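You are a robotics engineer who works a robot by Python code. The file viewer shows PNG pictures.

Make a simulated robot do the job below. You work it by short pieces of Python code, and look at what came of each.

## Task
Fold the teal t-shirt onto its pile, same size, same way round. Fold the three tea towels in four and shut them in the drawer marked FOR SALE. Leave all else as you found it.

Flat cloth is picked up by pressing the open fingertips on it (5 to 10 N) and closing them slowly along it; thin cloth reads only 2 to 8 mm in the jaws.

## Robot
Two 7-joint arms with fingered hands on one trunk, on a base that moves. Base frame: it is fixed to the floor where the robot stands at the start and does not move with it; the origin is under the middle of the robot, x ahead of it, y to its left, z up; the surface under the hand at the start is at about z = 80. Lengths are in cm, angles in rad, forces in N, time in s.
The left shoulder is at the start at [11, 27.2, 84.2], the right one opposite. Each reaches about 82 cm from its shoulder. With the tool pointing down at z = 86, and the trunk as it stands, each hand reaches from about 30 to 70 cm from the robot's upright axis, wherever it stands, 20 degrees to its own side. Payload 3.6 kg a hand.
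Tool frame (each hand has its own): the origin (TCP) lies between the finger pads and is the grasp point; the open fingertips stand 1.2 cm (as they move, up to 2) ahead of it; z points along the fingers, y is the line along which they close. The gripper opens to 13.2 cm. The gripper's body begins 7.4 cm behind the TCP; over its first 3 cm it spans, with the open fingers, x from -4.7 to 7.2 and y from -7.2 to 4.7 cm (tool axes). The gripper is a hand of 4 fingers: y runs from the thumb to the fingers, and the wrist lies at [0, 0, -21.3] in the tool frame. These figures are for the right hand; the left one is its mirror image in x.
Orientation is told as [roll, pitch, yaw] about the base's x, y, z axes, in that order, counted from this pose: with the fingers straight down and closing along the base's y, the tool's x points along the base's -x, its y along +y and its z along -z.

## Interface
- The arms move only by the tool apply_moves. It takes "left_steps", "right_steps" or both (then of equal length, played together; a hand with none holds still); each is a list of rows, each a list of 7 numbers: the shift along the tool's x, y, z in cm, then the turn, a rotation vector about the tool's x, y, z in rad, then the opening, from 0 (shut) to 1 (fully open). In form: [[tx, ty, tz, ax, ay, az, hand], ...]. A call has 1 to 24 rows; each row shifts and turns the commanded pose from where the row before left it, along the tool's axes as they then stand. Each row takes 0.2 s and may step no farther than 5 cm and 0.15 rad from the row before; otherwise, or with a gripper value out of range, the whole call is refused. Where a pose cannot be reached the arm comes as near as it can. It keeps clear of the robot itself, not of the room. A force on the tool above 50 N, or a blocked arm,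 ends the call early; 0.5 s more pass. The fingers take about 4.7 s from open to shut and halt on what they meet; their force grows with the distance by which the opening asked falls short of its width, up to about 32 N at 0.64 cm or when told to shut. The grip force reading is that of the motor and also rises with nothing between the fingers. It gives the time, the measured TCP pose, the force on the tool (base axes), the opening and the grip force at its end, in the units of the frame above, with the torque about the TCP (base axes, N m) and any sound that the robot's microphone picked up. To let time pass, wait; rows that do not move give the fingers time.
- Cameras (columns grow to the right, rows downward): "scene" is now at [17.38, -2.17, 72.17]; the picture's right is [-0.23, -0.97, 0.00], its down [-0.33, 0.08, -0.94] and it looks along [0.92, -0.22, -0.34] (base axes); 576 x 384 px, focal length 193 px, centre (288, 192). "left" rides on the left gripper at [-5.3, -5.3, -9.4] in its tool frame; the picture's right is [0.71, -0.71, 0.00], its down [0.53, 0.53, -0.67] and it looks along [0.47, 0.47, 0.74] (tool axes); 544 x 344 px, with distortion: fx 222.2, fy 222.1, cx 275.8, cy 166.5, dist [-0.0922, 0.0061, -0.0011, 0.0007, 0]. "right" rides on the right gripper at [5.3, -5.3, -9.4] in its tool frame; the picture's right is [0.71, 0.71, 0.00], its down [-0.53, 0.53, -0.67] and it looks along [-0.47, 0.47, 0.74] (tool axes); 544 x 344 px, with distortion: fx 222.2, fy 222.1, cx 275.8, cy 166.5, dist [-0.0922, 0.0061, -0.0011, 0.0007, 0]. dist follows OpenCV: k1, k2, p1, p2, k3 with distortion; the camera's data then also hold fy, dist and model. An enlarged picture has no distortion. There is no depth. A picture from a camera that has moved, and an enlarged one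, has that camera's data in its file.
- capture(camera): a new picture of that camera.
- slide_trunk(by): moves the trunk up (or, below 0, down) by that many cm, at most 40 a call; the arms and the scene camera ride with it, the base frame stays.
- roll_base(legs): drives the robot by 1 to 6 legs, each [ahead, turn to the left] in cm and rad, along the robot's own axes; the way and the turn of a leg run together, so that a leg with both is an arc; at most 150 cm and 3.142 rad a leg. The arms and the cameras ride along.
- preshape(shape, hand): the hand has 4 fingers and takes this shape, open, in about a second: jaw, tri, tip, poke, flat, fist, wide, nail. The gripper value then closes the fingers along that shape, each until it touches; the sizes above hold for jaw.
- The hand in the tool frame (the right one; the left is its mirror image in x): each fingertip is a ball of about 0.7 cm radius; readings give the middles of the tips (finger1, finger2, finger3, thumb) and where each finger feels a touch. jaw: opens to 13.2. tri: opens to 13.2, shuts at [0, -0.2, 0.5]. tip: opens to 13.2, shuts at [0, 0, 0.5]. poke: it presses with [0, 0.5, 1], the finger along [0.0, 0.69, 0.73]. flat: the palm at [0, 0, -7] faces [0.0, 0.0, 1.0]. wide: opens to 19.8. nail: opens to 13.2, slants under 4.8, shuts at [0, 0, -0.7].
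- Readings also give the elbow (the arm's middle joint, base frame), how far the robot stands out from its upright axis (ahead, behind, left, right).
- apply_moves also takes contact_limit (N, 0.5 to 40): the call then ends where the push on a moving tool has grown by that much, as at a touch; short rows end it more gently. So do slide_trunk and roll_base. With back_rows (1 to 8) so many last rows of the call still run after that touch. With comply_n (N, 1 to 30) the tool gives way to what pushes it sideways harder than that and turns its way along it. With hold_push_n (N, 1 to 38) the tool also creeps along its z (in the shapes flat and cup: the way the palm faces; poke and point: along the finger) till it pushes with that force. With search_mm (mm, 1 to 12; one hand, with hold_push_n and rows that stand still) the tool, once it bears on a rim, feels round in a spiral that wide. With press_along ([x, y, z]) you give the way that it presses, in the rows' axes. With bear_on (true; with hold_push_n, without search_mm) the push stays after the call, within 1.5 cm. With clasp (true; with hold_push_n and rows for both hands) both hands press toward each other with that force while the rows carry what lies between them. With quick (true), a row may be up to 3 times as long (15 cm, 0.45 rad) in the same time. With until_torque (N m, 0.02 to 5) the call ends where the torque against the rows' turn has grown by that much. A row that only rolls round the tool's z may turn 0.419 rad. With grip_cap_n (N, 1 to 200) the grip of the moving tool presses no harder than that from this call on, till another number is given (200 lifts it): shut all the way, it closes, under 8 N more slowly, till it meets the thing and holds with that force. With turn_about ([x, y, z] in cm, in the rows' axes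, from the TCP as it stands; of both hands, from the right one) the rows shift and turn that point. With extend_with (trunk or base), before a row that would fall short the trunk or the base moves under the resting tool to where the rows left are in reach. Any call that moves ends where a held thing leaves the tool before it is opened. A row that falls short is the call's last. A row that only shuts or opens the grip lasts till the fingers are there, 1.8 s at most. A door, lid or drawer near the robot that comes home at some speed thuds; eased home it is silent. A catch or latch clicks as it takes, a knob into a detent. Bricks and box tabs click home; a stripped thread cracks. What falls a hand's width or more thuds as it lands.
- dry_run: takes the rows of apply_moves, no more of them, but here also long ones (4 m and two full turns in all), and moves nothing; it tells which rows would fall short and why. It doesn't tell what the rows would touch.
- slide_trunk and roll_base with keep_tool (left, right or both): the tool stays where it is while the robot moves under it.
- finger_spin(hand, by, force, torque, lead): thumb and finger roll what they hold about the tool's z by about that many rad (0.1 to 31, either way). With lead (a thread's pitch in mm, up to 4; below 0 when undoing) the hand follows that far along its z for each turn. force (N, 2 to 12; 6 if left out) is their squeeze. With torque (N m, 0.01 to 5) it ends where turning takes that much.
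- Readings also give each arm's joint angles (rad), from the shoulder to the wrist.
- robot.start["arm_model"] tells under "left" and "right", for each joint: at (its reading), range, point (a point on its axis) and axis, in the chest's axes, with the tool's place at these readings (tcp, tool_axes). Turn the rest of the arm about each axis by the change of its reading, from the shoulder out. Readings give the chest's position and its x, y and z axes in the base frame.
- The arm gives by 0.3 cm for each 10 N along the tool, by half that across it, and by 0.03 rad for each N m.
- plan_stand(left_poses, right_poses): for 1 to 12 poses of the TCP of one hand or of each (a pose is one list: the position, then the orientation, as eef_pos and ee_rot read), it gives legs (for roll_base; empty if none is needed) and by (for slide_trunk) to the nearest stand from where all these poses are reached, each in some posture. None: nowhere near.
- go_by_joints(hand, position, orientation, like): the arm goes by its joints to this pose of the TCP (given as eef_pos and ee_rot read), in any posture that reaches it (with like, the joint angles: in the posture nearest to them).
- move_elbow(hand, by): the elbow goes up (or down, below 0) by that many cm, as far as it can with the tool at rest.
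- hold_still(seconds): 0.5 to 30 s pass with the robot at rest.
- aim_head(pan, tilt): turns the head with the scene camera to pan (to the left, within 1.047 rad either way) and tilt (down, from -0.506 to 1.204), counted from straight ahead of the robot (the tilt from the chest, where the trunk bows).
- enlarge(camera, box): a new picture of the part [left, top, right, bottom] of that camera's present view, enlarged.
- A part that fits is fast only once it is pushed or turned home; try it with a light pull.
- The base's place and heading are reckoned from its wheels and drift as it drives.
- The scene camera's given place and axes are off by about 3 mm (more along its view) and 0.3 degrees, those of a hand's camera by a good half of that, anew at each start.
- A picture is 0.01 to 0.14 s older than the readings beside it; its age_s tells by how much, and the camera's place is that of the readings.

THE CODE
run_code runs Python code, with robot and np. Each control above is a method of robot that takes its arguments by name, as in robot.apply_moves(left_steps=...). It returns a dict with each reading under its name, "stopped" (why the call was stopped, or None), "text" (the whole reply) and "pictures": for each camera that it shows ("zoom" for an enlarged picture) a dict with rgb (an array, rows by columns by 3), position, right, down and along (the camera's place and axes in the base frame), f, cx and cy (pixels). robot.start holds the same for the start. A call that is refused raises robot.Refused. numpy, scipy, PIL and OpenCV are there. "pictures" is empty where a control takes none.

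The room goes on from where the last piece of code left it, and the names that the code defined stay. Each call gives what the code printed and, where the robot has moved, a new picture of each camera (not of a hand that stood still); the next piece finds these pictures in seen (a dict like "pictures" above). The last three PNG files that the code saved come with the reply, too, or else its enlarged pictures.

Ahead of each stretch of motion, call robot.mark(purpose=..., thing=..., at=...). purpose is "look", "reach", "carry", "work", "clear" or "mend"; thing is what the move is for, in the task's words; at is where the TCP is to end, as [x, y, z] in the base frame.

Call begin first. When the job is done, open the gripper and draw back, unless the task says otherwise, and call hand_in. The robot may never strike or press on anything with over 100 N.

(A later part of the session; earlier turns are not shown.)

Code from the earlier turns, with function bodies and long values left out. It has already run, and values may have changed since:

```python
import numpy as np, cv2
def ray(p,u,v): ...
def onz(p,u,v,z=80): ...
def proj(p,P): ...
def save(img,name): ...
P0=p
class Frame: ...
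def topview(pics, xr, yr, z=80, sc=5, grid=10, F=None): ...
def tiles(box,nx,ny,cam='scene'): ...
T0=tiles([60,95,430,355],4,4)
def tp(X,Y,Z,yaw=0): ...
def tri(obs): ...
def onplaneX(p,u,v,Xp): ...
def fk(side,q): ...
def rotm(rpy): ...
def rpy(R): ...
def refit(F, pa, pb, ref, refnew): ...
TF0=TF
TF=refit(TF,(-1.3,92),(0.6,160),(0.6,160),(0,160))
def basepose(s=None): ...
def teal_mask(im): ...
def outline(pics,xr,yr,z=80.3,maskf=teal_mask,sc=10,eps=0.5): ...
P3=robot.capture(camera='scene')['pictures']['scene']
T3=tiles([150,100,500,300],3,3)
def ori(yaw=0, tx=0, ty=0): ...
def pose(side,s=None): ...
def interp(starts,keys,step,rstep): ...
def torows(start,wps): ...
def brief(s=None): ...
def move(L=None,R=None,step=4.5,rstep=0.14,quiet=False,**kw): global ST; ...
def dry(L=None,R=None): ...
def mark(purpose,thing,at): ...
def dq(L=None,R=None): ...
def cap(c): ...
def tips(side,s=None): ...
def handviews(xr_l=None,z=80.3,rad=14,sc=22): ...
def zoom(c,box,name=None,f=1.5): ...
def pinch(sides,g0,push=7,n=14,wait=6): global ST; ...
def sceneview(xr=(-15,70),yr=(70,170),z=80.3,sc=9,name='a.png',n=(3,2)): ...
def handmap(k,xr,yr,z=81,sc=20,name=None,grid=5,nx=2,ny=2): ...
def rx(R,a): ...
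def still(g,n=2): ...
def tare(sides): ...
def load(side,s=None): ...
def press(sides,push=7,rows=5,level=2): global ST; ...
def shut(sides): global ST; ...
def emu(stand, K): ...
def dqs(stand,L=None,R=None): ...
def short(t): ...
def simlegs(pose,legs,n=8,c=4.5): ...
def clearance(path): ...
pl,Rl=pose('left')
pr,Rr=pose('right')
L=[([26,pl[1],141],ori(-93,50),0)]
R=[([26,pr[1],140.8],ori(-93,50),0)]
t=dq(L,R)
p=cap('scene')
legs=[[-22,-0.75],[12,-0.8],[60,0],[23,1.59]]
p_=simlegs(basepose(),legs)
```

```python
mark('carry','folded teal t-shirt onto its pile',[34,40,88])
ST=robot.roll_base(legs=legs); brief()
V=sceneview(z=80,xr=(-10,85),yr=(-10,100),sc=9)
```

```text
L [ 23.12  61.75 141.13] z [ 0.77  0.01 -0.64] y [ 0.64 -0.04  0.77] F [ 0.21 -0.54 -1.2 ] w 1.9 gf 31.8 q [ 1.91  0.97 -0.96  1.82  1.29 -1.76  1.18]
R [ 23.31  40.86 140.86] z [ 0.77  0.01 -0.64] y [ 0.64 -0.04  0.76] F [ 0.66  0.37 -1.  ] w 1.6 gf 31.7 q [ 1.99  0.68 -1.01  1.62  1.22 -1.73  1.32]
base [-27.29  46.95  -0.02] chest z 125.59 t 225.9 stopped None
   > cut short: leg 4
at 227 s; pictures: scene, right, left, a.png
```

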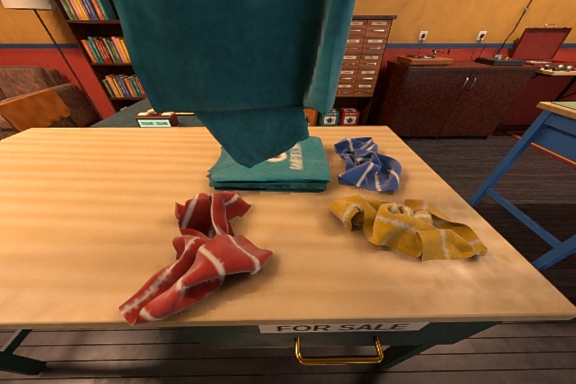

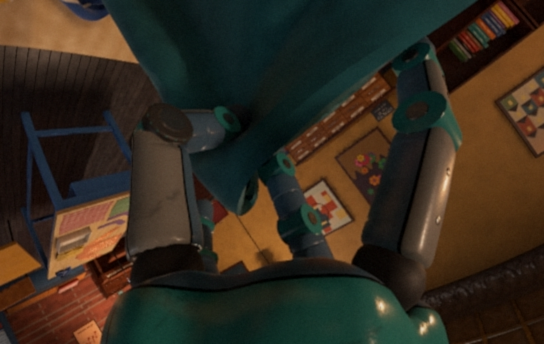

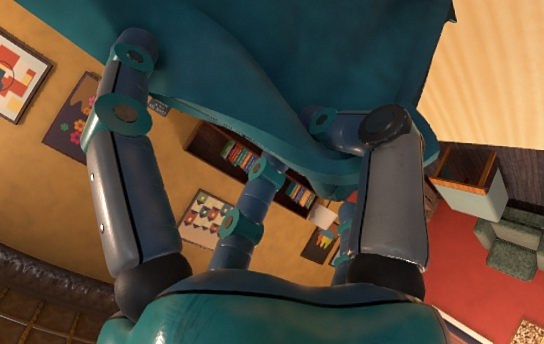

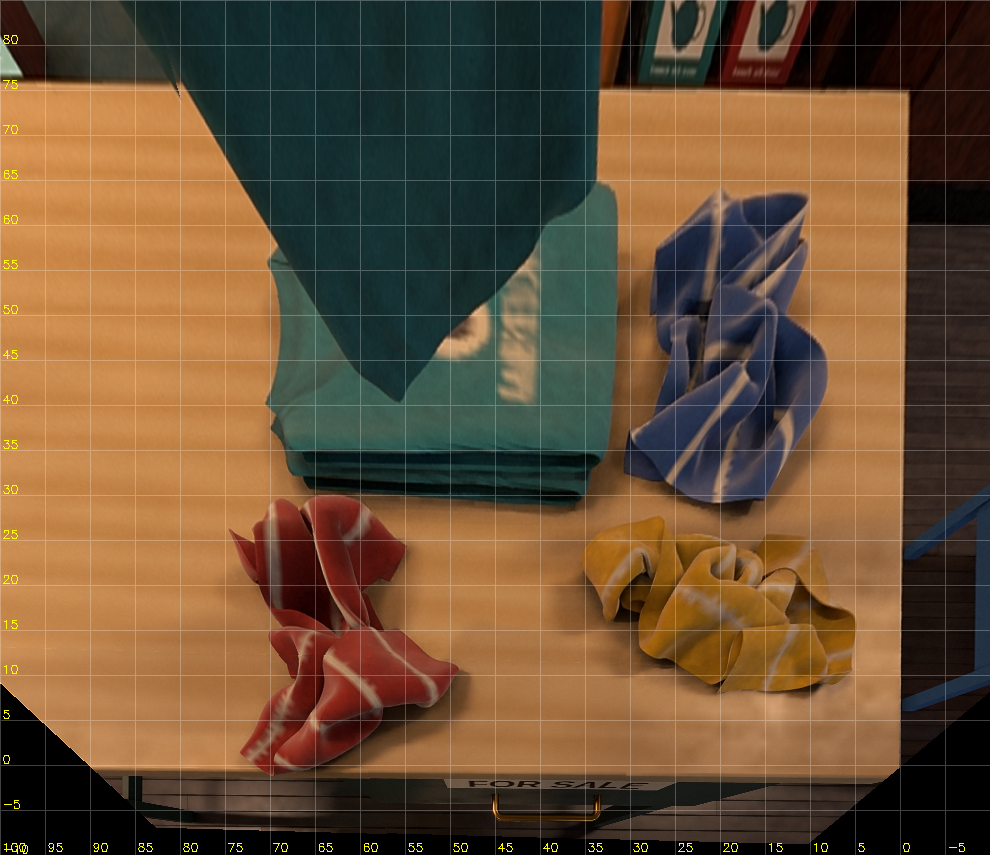

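```python
TF=refit(TF,(-0.9,0.1),(0.02,88),(-0.9,0.1),(0,0))
print(basepose()); brief()
save(topview(V,(20,70),(25,80),z=83.3,sc=16,grid=5),'a.png')
```

```text
[-26.88  46.57  -0.01]
L [ 23.38  61.89 141.13] z [ 0.77  0.02 -0.64] y [ 0.64 -0.04  0.77] F [ 0.22 -0.54 -1.2 ] w 1.9 gf 31.8 q [ 1.91  0.97 -0.96  1.82  1.29 -1.76  1.18]
R [ 23.78  41.01 140.86] z [ 0.77  0.02 -0.64] y [ 0.64 -0.03  0.76] F [ 0.66  0.38 -1.  ] w 1.6 gf 31.7 q [ 1.99  0.68 -1.01  1.62  1.22 -1.73  1.32]
base [-26.88  46.57  -0.01] chest z 125.59 t 225.9 stopped None
   > cut short: leg 4
at 227 s; pictures: a.png
```

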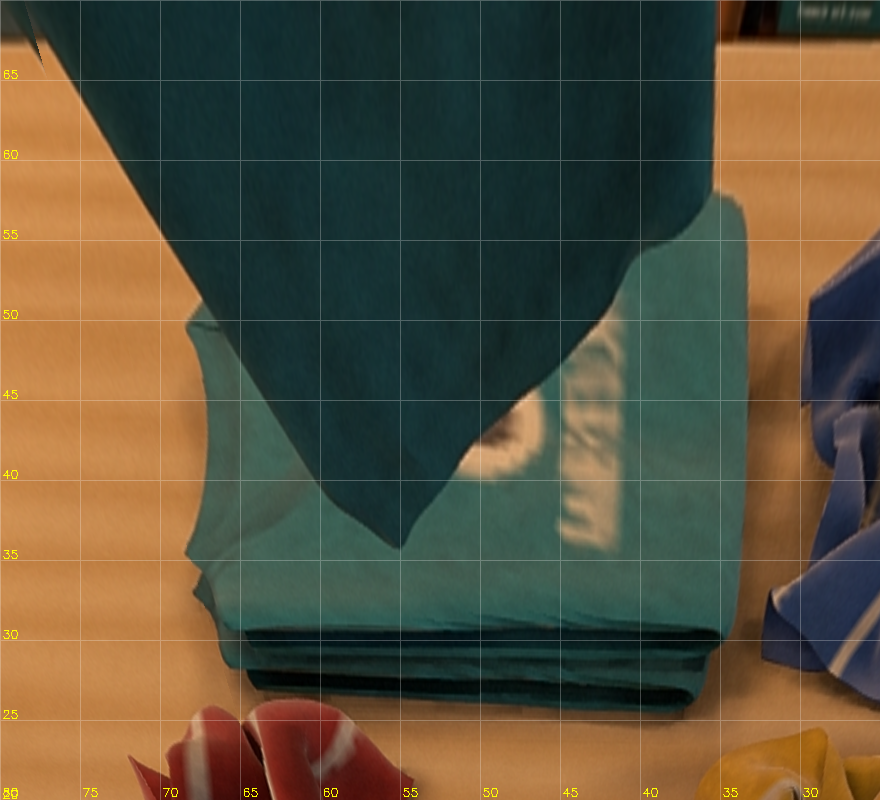

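```python
ST=robot.roll_base(legs=[[5.2,0]]); brief()
def pair(X,Z,pitch,g=0,yl=60.6,yr=39.7): return ([X,yl,Z+.1],ori(-92,pitch),g),([X,yr,Z],ori(-92,pitch),g)
K1=[pair(34,137,55),pair(35.5,133,56),pair(40,130,60),pair(48,122,66)]
K2=[pair(52.5,117,70),pair(56.5,112,72)]
K3=[pair(55.5,108,70),pair(49.5,106,66),pair(43,102,62),pair(37.5,96,58),pair(34.5,89.5,55)]
un=lambda K:([k[0] for k in K],[k[1] for k in K])
t=dq(*un(K1+K2+K3)); print(short(t))
if 'every row' in t:
    move(*un(K1),step=1.6)
    p=cap('scene'); u,v=proj(p,TF.w([45,51,88])); zoom('scene',[u-105,v-70,u+105,v+70],'b.png')
    V=sceneview(z=83.5,xr=(20,70),yr=(25,80),sc=14,n=(2,1))
```

```text
L [ 28.04  61.87 141.32] z [ 0.77  0.02 -0.64] y [ 0.64 -0.04  0.77] F [-0.44 -0.92 -0.9 ] w 1.9 gf 32.0 q [ 1.91  0.97 -0.96  1.82  1.29 -1.76  1.18]
R [ 28.4   41.06 141.05] z [ 0.77  0.02 -0.64] y [ 0.64 -0.03  0.77] F [ 0.12  0.66 -1.  ] w 1.6 gf 32.3 q [ 1.99  0.68 -1.01  1.62  1.22 -1.73  1.32]
base [-21.52  46.4   -0.01] chest z 125.61 t 230.5 stopped None
OK
L [ 48.33  60.58 121.88] z [ 0.91  0.   -0.41] y [ 0.41 -0.03  0.91] F [-0.12 -1.16 -0.8 ] w 1.9 gf 32.2 q [ 1.51  0.74 -1.24  1.5   0.55 -1.14  1.28]
R [ 48.4  39.6 121.8] z [ 0.91  0.   -0.41] y [ 0.41 -0.04  0.91] F [ 0.88  1.34 -1.1 ] w 1.6 gf 31.5 q [ 1.61  0.52 -1.32  1.31  0.57 -1.14  1.41]
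base [-21.54  46.4   -0.01] chest z 125.61 t 235.9 stopped None
   > left joints allow a turn about the tool's z of: [5.236, -2.793]
   > right joints allow a turn about the tool's z of: [2.443, -5.236]
at 237 s; pictures: scene, right, left, b.png, a.png
```

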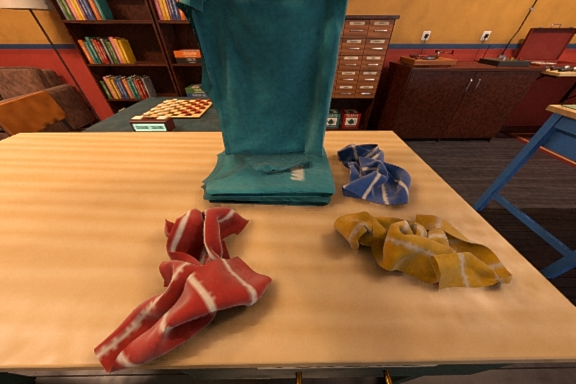

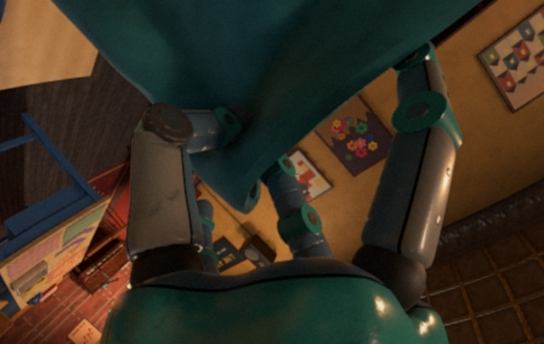

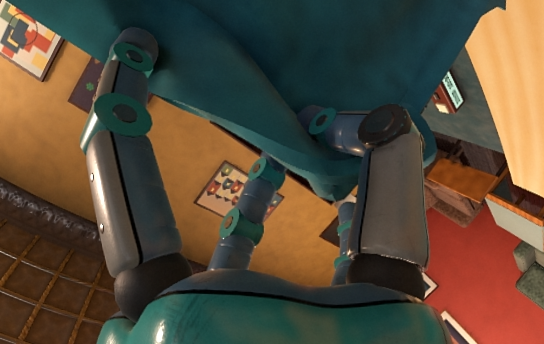

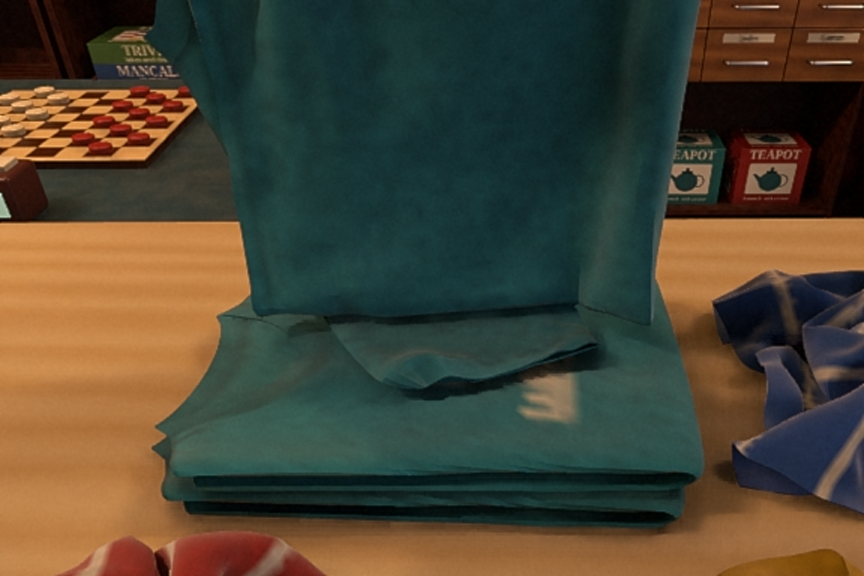

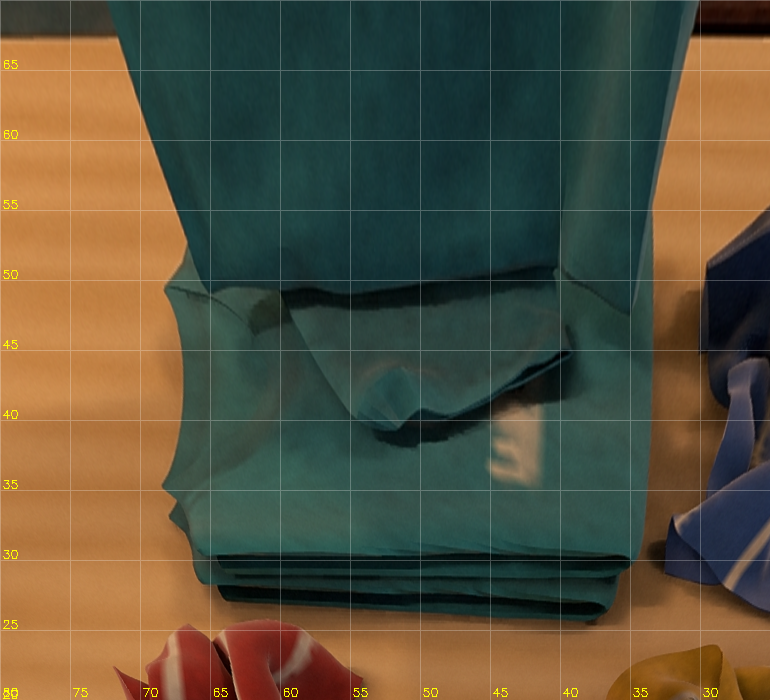

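```python
K2=[pair(49,120,67),pair(53,116.5,70),pair(56.5,112,72)]
move(*un(K2),step=1.3)
p=cap('scene'); u,v=proj(p,TF.w([45,51,88])); zoom('scene',[u-105,v-70,u+105,v+70],'b.png')
V=sceneview(z=84,xr=(20,70),yr=(25,80),sc=14,n=(2,1))
```

```text
L [ 56.59  60.64 112.26] z [ 0.95 -0.01 -0.31] y [ 0.31 -0.04  0.95] F [ 0.48 -1.36 -0.5 ] w 1.9 gf 31.5 q [ 1.38  0.49 -1.31  0.99  0.25 -0.77  1.39]
R [ 56.58  39.67 112.12] z [ 0.95 -0.   -0.31] y [ 0.31 -0.03  0.95] F [ 0.54  1.72 -1.2 ] w 1.6 gf 31.4 q [ 1.48  0.21 -1.37  0.67  0.29 -0.72  1.48]
base [-21.54  46.4   -0.01] chest z 125.61 t 242.6 stopped None
   > left joints allow a turn about the tool's z of: [5.411, -2.793]
   > right joints allow a turn about the tool's z of: [2.269, -5.061]
at 243 s; pictures: scene, right, left, b.png, a.png
```

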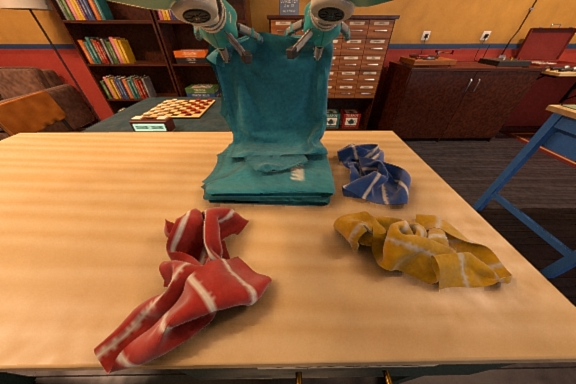

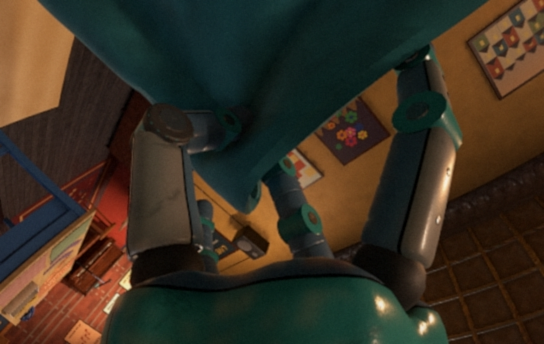

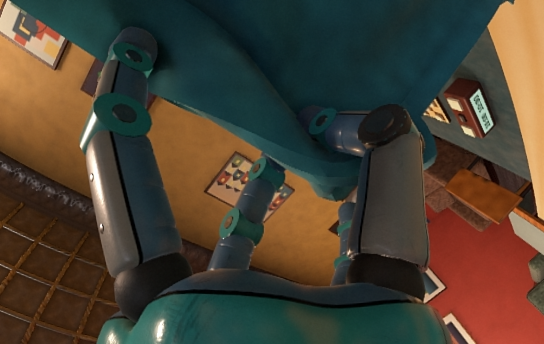

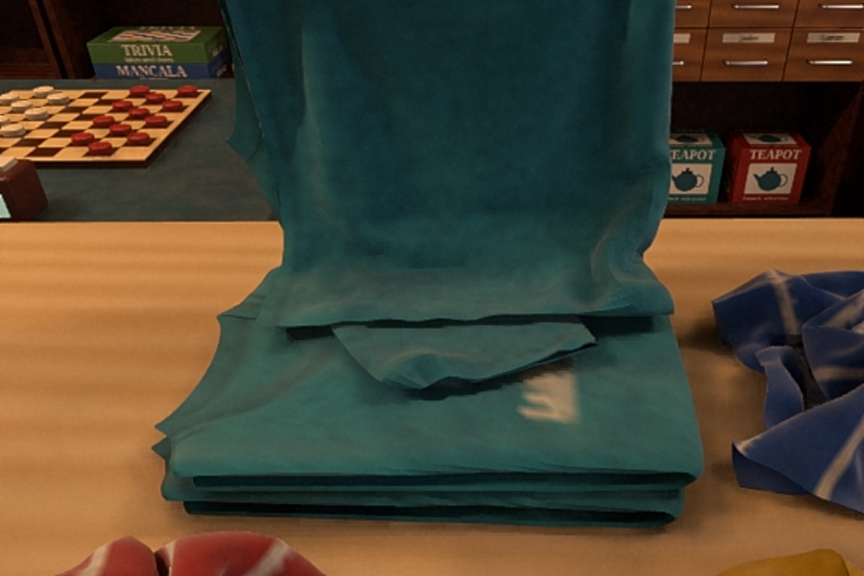

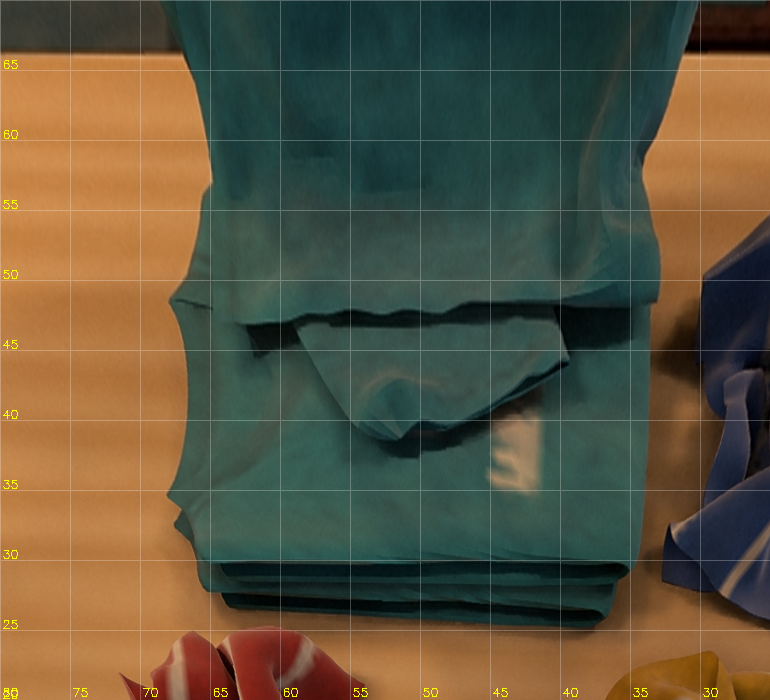

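```python
K3=[pair(55.5,108.5,71),pair(49.5,106.5,68),pair(43,102.5,65),pair(38,97,62),pair(34.8,90.5,60)]
move(*un(K3),step=1.6)
p=cap('scene'); u,v=proj(p,TF.w([42,51,86])); zoom('scene',[u-105,v-70,u+105,v+70],'b.png')
V=sceneview(z=85.5,xr=(20,70),yr=(25,80),sc=14,n=(2,1))
```

```text
L [34.82 60.54 90.46] z [ 0.87  0.   -0.5 ] y [ 0.5  -0.04  0.87] F [ 0.12 -0.34 -0.2 ] w 1.9 gf 32.0 q [ 0.94  0.62 -1.44  1.68 -0.08 -1.22  1.7 ]
R [34.78 39.83 90.48] z [ 0.87  0.   -0.5 ] y [ 0.5  -0.04  0.86] F [ 0.32  0.26 -0.5 ] w 1.6 gf 32.0 q [ 1.1   0.39 -1.57  1.51  0.02 -1.26  1.86]
base [-21.54  46.4   -0.01] chest z 125.53 t 248.6 stopped None
   > left joints allow a turn about the tool's z of: [5.76, -2.618]
   > right joints allow a turn about the tool's z of: [2.094, -2.967]
at 250 s; pictures: scene, right, left, b.png, a.png
```

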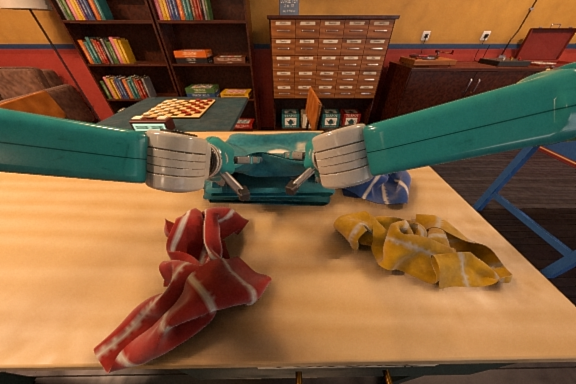

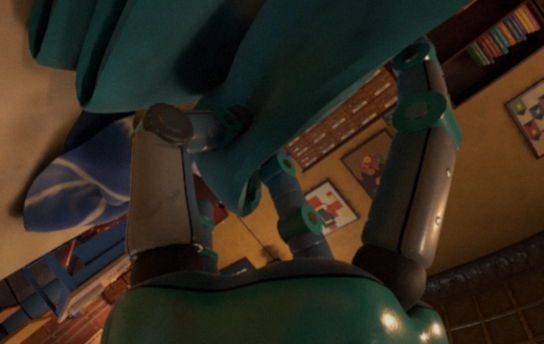

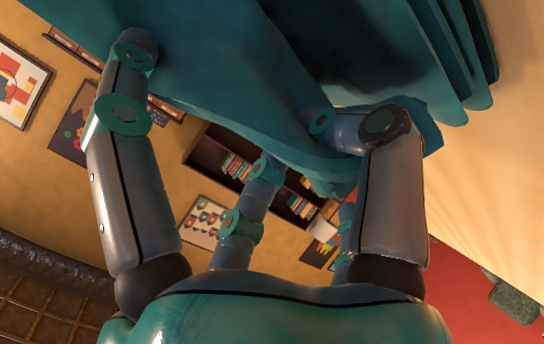

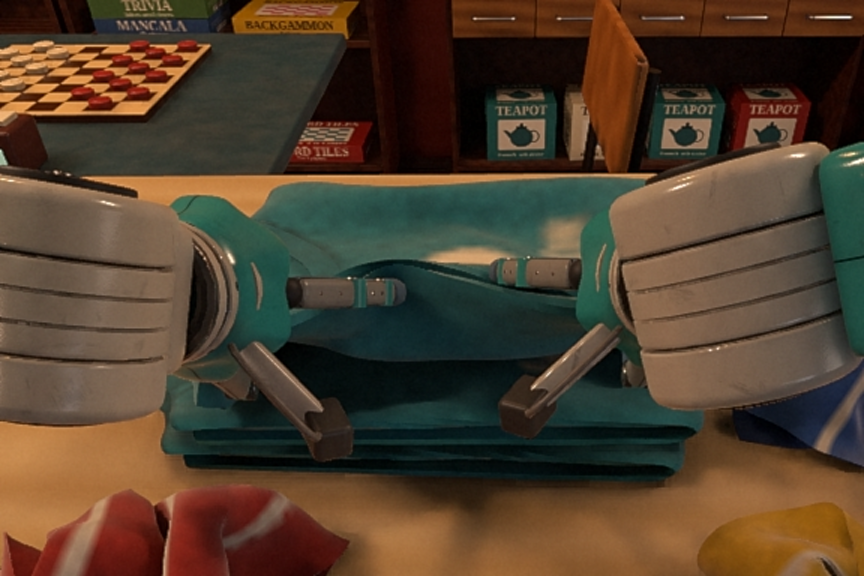

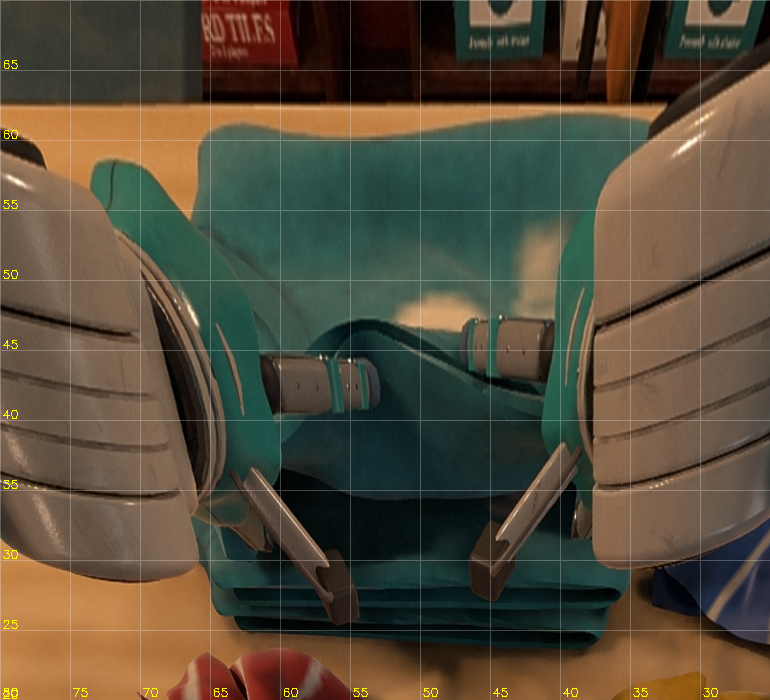

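```python
K4=[pair(32.3,88.7,60)]
K5=[pair(29.5,88.3,55,.3),pair(26,89.5,50,.3),pair(23,98,40,.3)]
t=dq(*un(K4+K5)); print(short(t))
if 'every row' in t:
    move(*un(K4),step=1,quiet=True)
    mark('clear','folded teal t-shirt',[22,36,104])
    ST=robot.apply_moves(left_steps=still(.3,1),right_steps=still(.3,1))
    L,R=un(K5); L.append(([22,72,106],ori(-92,20),.3)); R.append(([22,28,106],ori(-92,20),.3))
    move(L,R,step=2.2)
    p=cap('scene'); u,v=proj(p,TF.w([42,51,86])); zoom('scene',[u-90,v-60,u+90,v+60],'b.png')
    V=sceneview(z=85.5,xr=(20,70),yr=(25,80),sc=14,n=(2,1))
```

```text
OK
L [ 22.06  72.05 106.12] z [ 0.34  0.   -0.94] y [ 0.94 -0.04  0.34] F [ 0.2  0.1 -0.2] w 3.84 gf 0.0 q [ 1.11  1.2  -1.02  2.22  1.21 -1.48  1.22]
R [ 21.99  27.95 105.84] z [ 0.34  0.01 -0.94] y [ 0.94 -0.03  0.34] F [ 0.36 -0.52 -0.1 ] w 3.95 gf 0.0 q [ 1.21  0.94 -1.08  2.14  1.16 -1.58  1.42]
base [-21.54  46.4   -0.01] chest z 125.58 t 259.2 stopped None
   > left joints allow a turn about the tool's z of: [4.363, -2.094]
   > right joints allow a turn about the tool's z of: [1.745, -4.538]
at 259 s; pictures: scene, right, left, b.png, a.png
```

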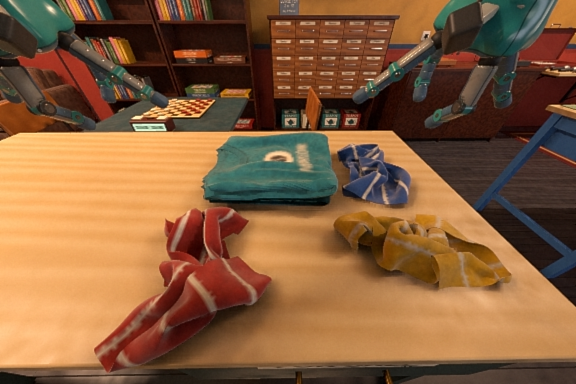

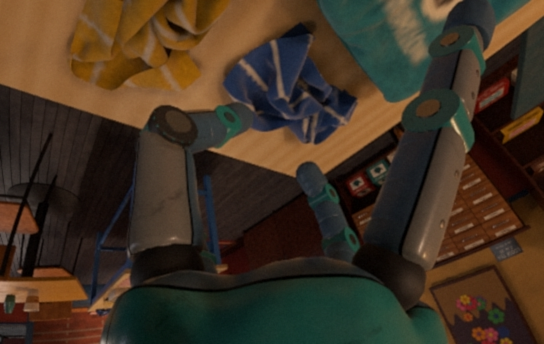

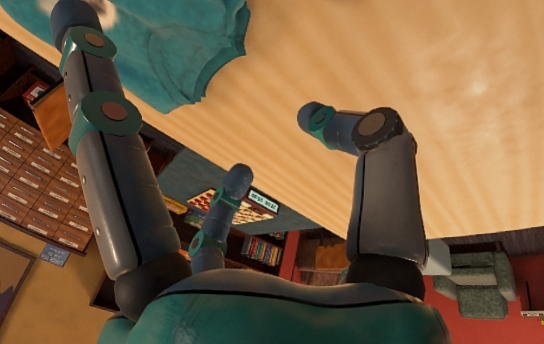

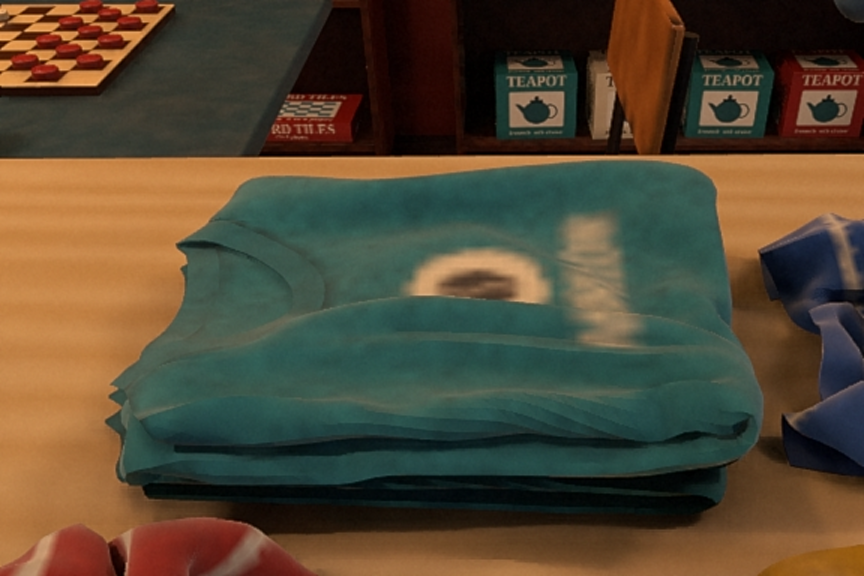

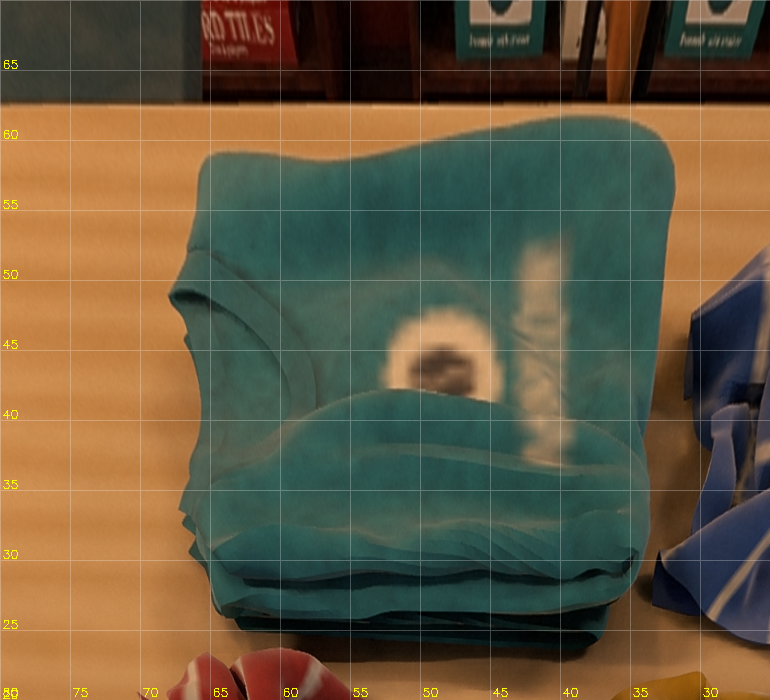

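```python
zl=zoom('left',[0,0,270,170],'a.png',f=2); zr=zoom('right',[290,0,544,150],'b.png',f=2)
zs=zoom('scene',[195,120,345,220],'c.png',f=2)
```

```text
at 259 s; pictures: a.png, b.png, c.png
```

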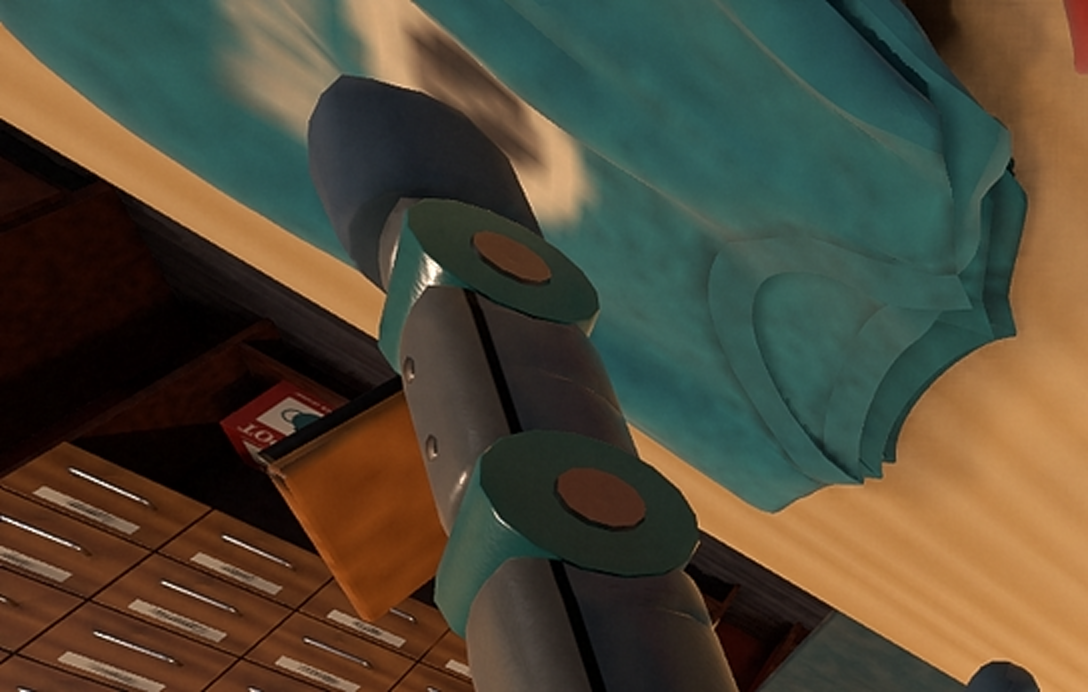

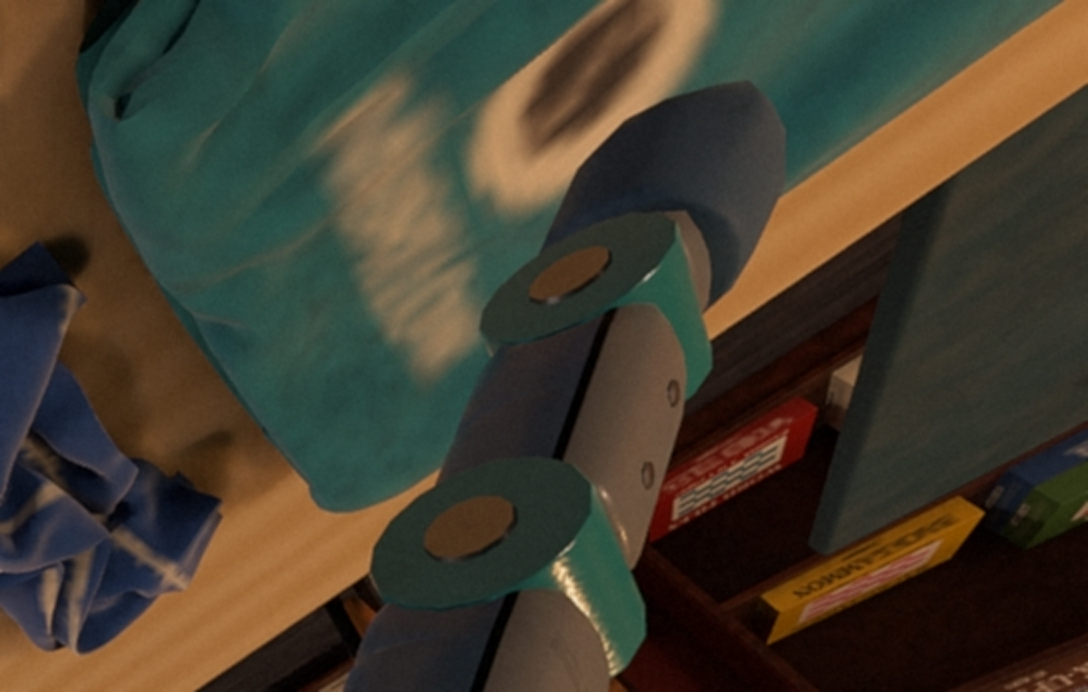

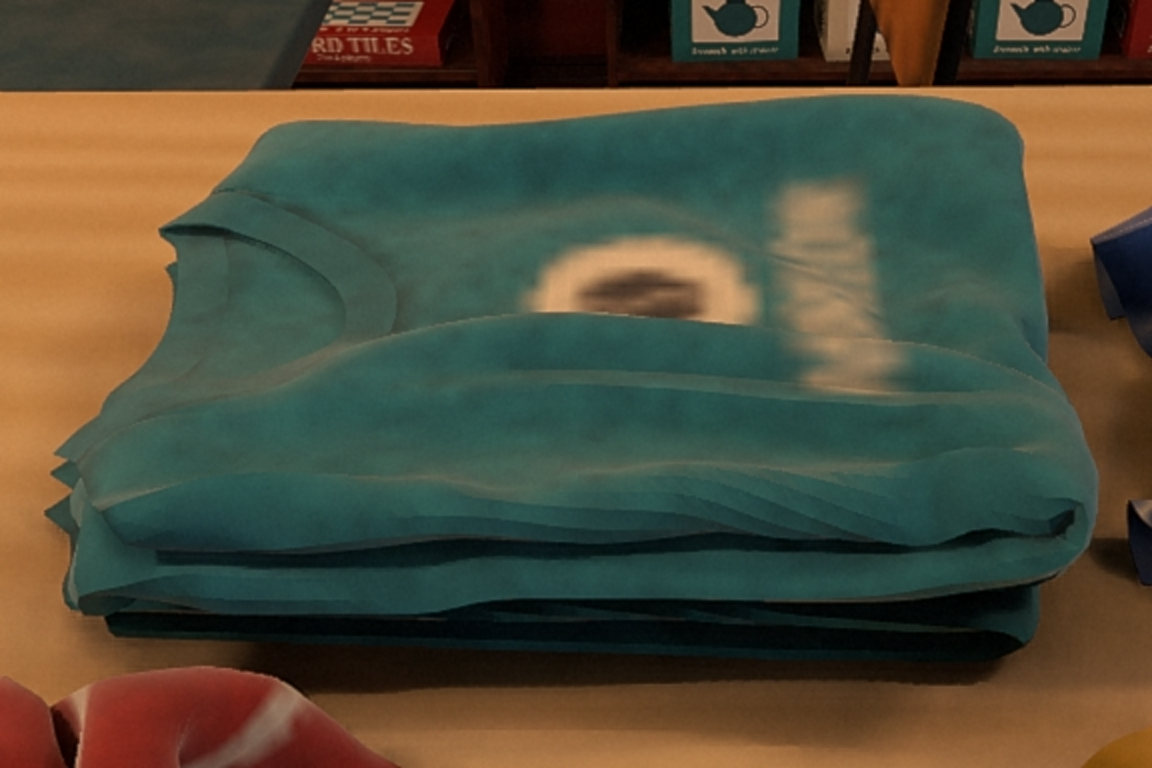

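```python
for name,a,cam,b in [('far-left',(275,125),zl,(772,511)),('far collar tip',(160,229),zl,(867,480)),('near collar tip',(55,457),zl,(970,308)),('pile collar tip',(50,473),zl,(992,337)),('text far',(820,185),zr,(432,372)),('text near',(850,385),zr,(385,95)),('near-right',(1062,518),zr,(122,105)),('far right',(1005,115),zr,(335,510)),('logo L/R',(640,295),zr,(590,80)),('logo L',(640,295),zl,(470,90))]:
    X,e=tri([(zs,a[0]/2,a[1]/2),(cam,b[0]/2,b[1]/2)]); print(name,TF.t(X),e)
```

```text
far-left [56.69 64.93 86.19] [0.21 0.21]
far collar tip [49.68 68.45 84.83] [0.26 0.26]
near collar tip [34.35 67.62 84.85] [0.02 0.02]
pile collar tip [36.61 69.26 82.43] [0.05 0.05]
text far [47.06 41.5  88.05] [0.1 0.1]
text near [32.35 42.   89.26] [0.49 0.49]
near-right [26.77 36.44 88.3 ] [0.33 0.33]
far right [46.38 34.98 91.27] [0.06 0.06]
logo L/R [39.54 48.35 87.88] [0.11 0.11]
logo L [41.86 48.45 86.29] [0.12 0.12]
at 259 s; pictures: none, as the robot has not moved
```

```python
zred=zoom('scene',[70,195,300,380],'a.png',f=2); zyel=zoom('scene',[325,185,520,315],'b.png',f=2); zblu=zoom('scene',[320,135,430,210],'c.png',f=2)
```

```text
at 259 s; pictures: a.png, b.png, c.png
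```

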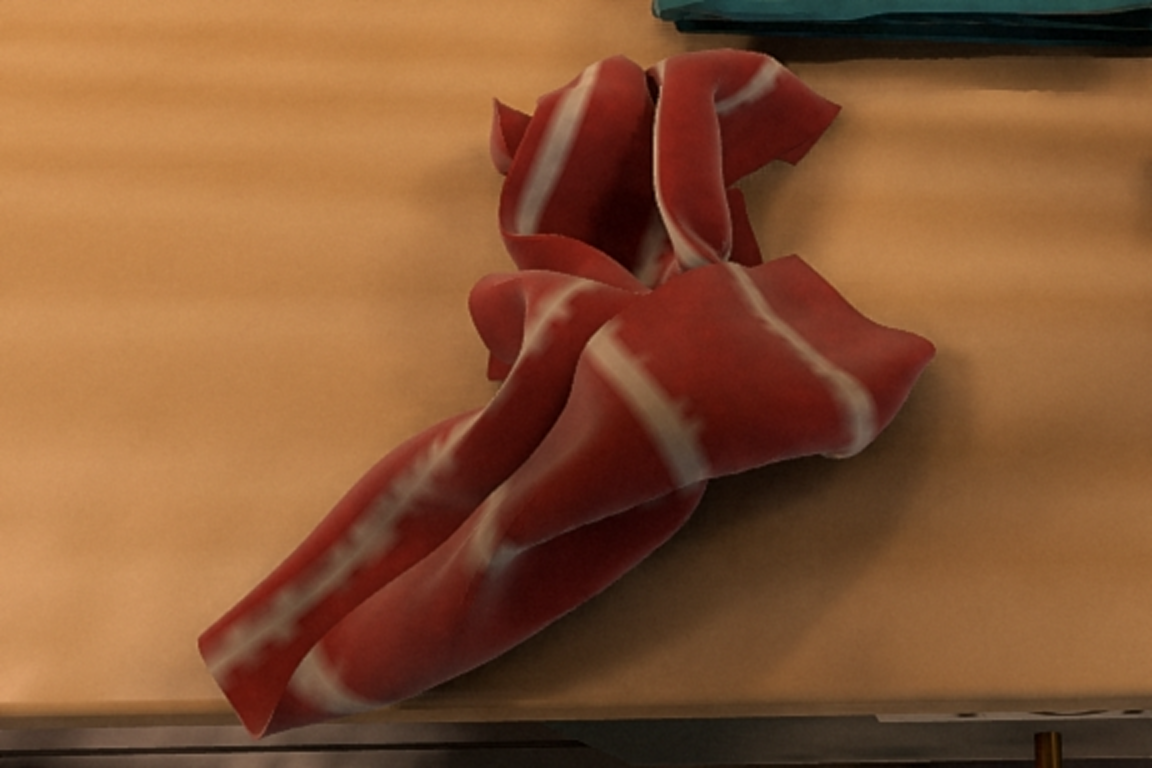

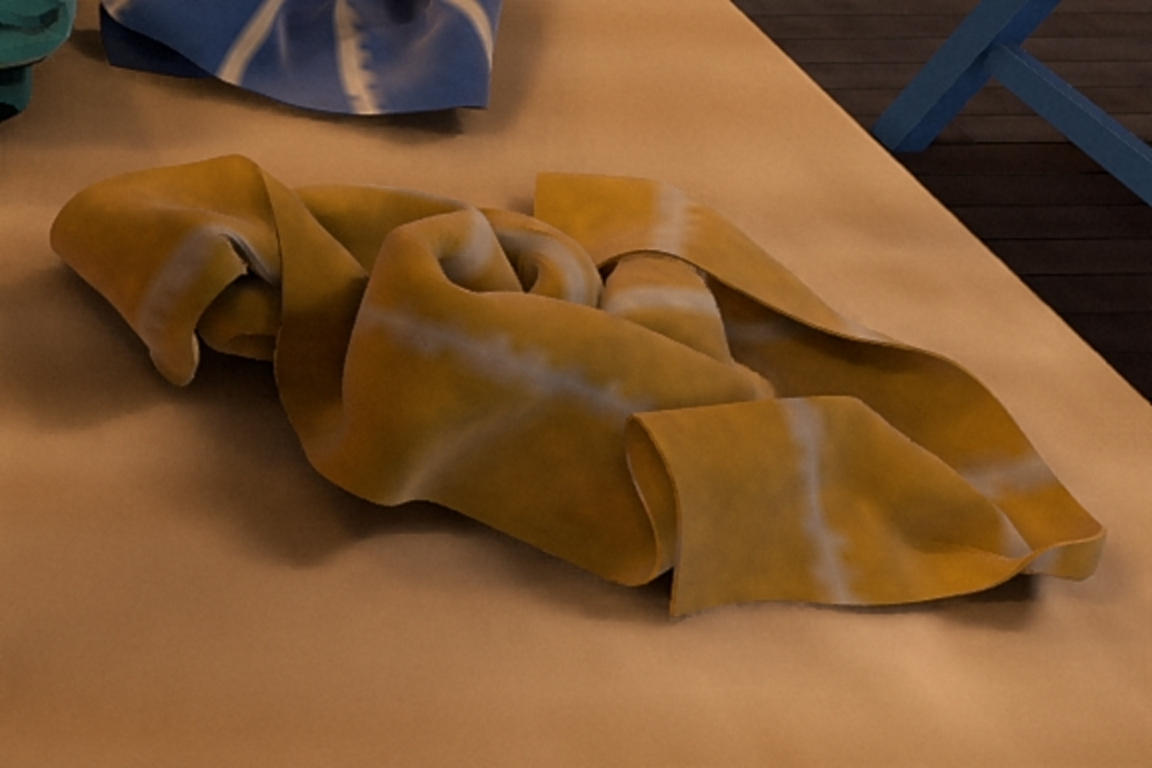

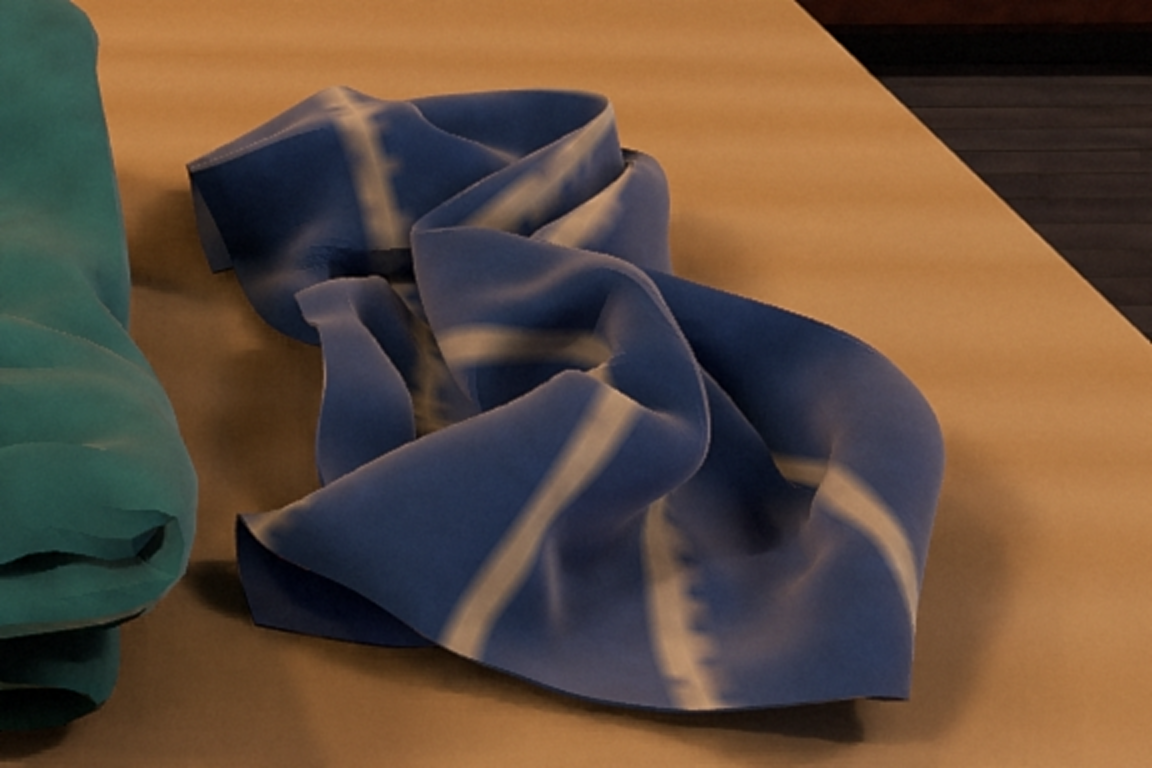

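```python
def rerender(pics,target,width_cm,F=None,size=(1000,700)):
    F=F or TF; p0=pics[0]; o=np.array(p0['position']); c=F.w(target); a=c-o; dist=np.linalg.norm(a); a/=dist
    r=np.cross(a,[0,0,1.]); r/=np.linalg.norm(r); d=np.cross(a,r); f=size[0]*dist/width_cm
    uu,vv=np.meshgrid(np.arange(size[0])+.5,np.arange(size[1])+.5)
    P=o+50*(a+((uu-size[0]/2)/f)[...,None]*r+((vv-size[1]/2)/f)[...,None]*d)
    out=np.zeros((size[1],size[0],3),np.uint8); best=np.zeros(out.shape[:2])
    for p in pics:
        u,v=proj(p,P); h,w=p['rgb'].shape[:2]; ok=(u>=1)&(u<w-2)&(v>=1)&(v<h-2)&(p['f']>best)
        im=cv2.remap(p['rgb'],(u-.5).astype(np.float32),(v-.5).astype(np.float32),cv2.INTER_CUBIC); out[ok]=im[ok]; best[ok]=p['f']
    return dict(rgb=out,position=o,right=r,down=d,along=a,f=f,cx=size[0]/2,cy=size[1]/2)
def bright(im,g=0.75): return (255*(im/255.)**g).astype(np.uint8)
TF1=Frame(21.71,-6.75,-0.9180518270793628)
ra=rerender([P3]+T3,[12,62,83],40,F=TF1); save(bright(ra['rgb']),'a.png')
rb=rerender([P0]+T0,[12,62,83],40,F=TF0); save(bright(rb['rgb']),'b.png')
```

```text
at 259 s; pictures: a.png, b.png
```

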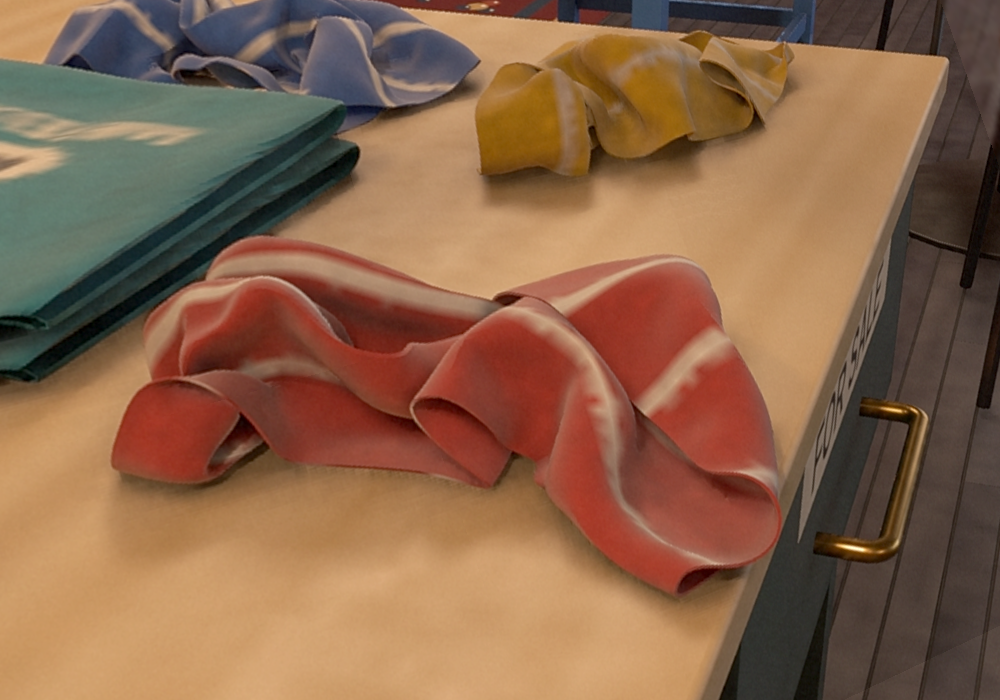

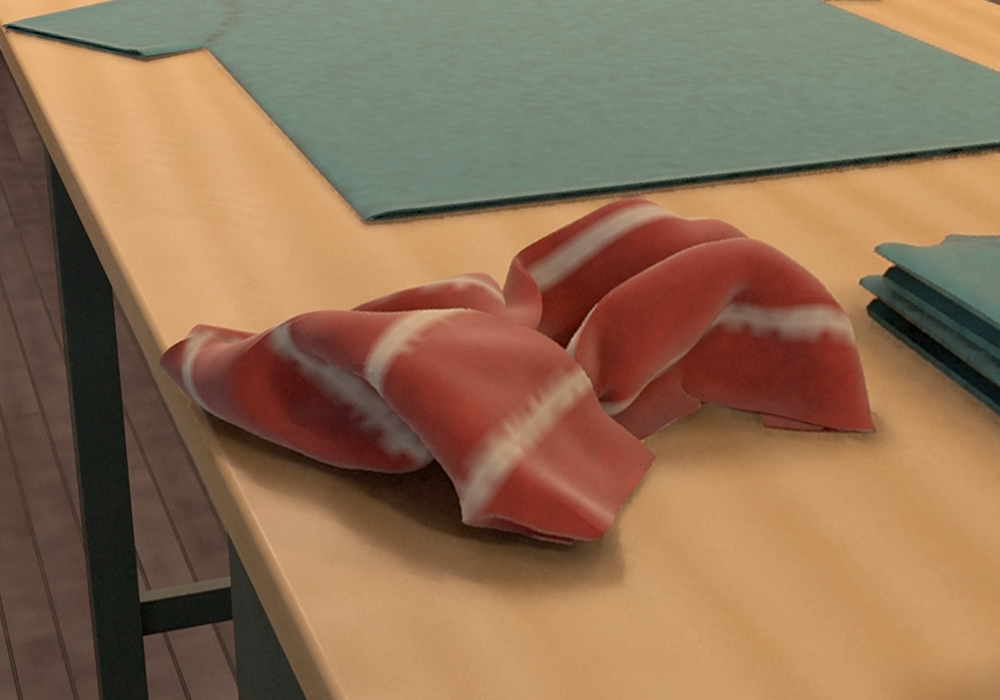

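```python
mark('reach','red tea towel',[8,50,84])
ST=robot.roll_base(legs=[[-12,0]])
L=[([1,73,95],ori(-115,0),.4)]; R=[([7,47,95],ori(-65,0),.4)]
t=dq(L,R); print(short(t))
if 'every row' in t:
    move(L,R)
    def look(cam,target,width,name=None,size=(1000,700),g=.75,n=2):
        p=cap(cam); c=TF.w(target); dist=np.linalg.norm(c-p['position']); u,v=proj(p,c)
        zc=(c-p['position'])@p['along']; hw=width/2*p['f']/zc*dist/zc*1.05; hh=hw*size[1]/size[0]*1.1
        W,H=(576,384) if cam=='scene' else (544,344); T=[]
        l,t_,r_,b=max(0,u-hw),max(0,v-hh),min(W,u+hw),min(H,v+hh)
        if r_-l>20 and b-t_>20:
            for i in range(n):
                for j in range(n):
                    w=(r_-l)/n;h=(b-t_)/n
                    T.append(robot.enlarge(camera=cam,box=[int(max(0,l+i*w-5)),int(max(0,t_+j*h-5)),int(min(W,l+(i+1)*w+5)),int(min(H,t_+(j+1)*h+5))])['pictures']['zoom'])
        v_=rerender([p]+T,target,width,size=size)
        if name: save(bright(v_['rgb'],g),name)
        return v_
    vs=look('scene',[10,61,83],42,'a.png'); vl=look('left',[5,68,82],30,'b.png'); vr=look('right',[10,53,82],30,'c.png')
```

```text
OK
L [ 1.12 72.93 94.9 ] z [ 0.  0. -1.] y [ 0.91 -0.42  0.  ] F [0.64 0.02 0.3 ] w 5.09 gf 0.1 q [ 0.94  1.17 -1.18  2.21  1.28 -1.43  0.82]
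R [ 7.05 47.07 94.91] z [-0.01 -0.   -1.  ] y [ 0.91  0.42 -0.01] F [ 0.22 -0.54 -0.3 ] w 5.24 gf 0.2 q [ 1.27  0.27 -1.26  1.49  1.27 -1.56  0.97]
base [-33.87  46.51  -0.02] chest z 125.58 t 262.2 stopped None
   > left joints allow a turn about the tool's z of: [3.84, -2.443]
   > right joints allow a turn about the tool's z of: [2.269, -4.014]
at 262 s; pictures: scene, right, left, a.png, b.png, c.png
```

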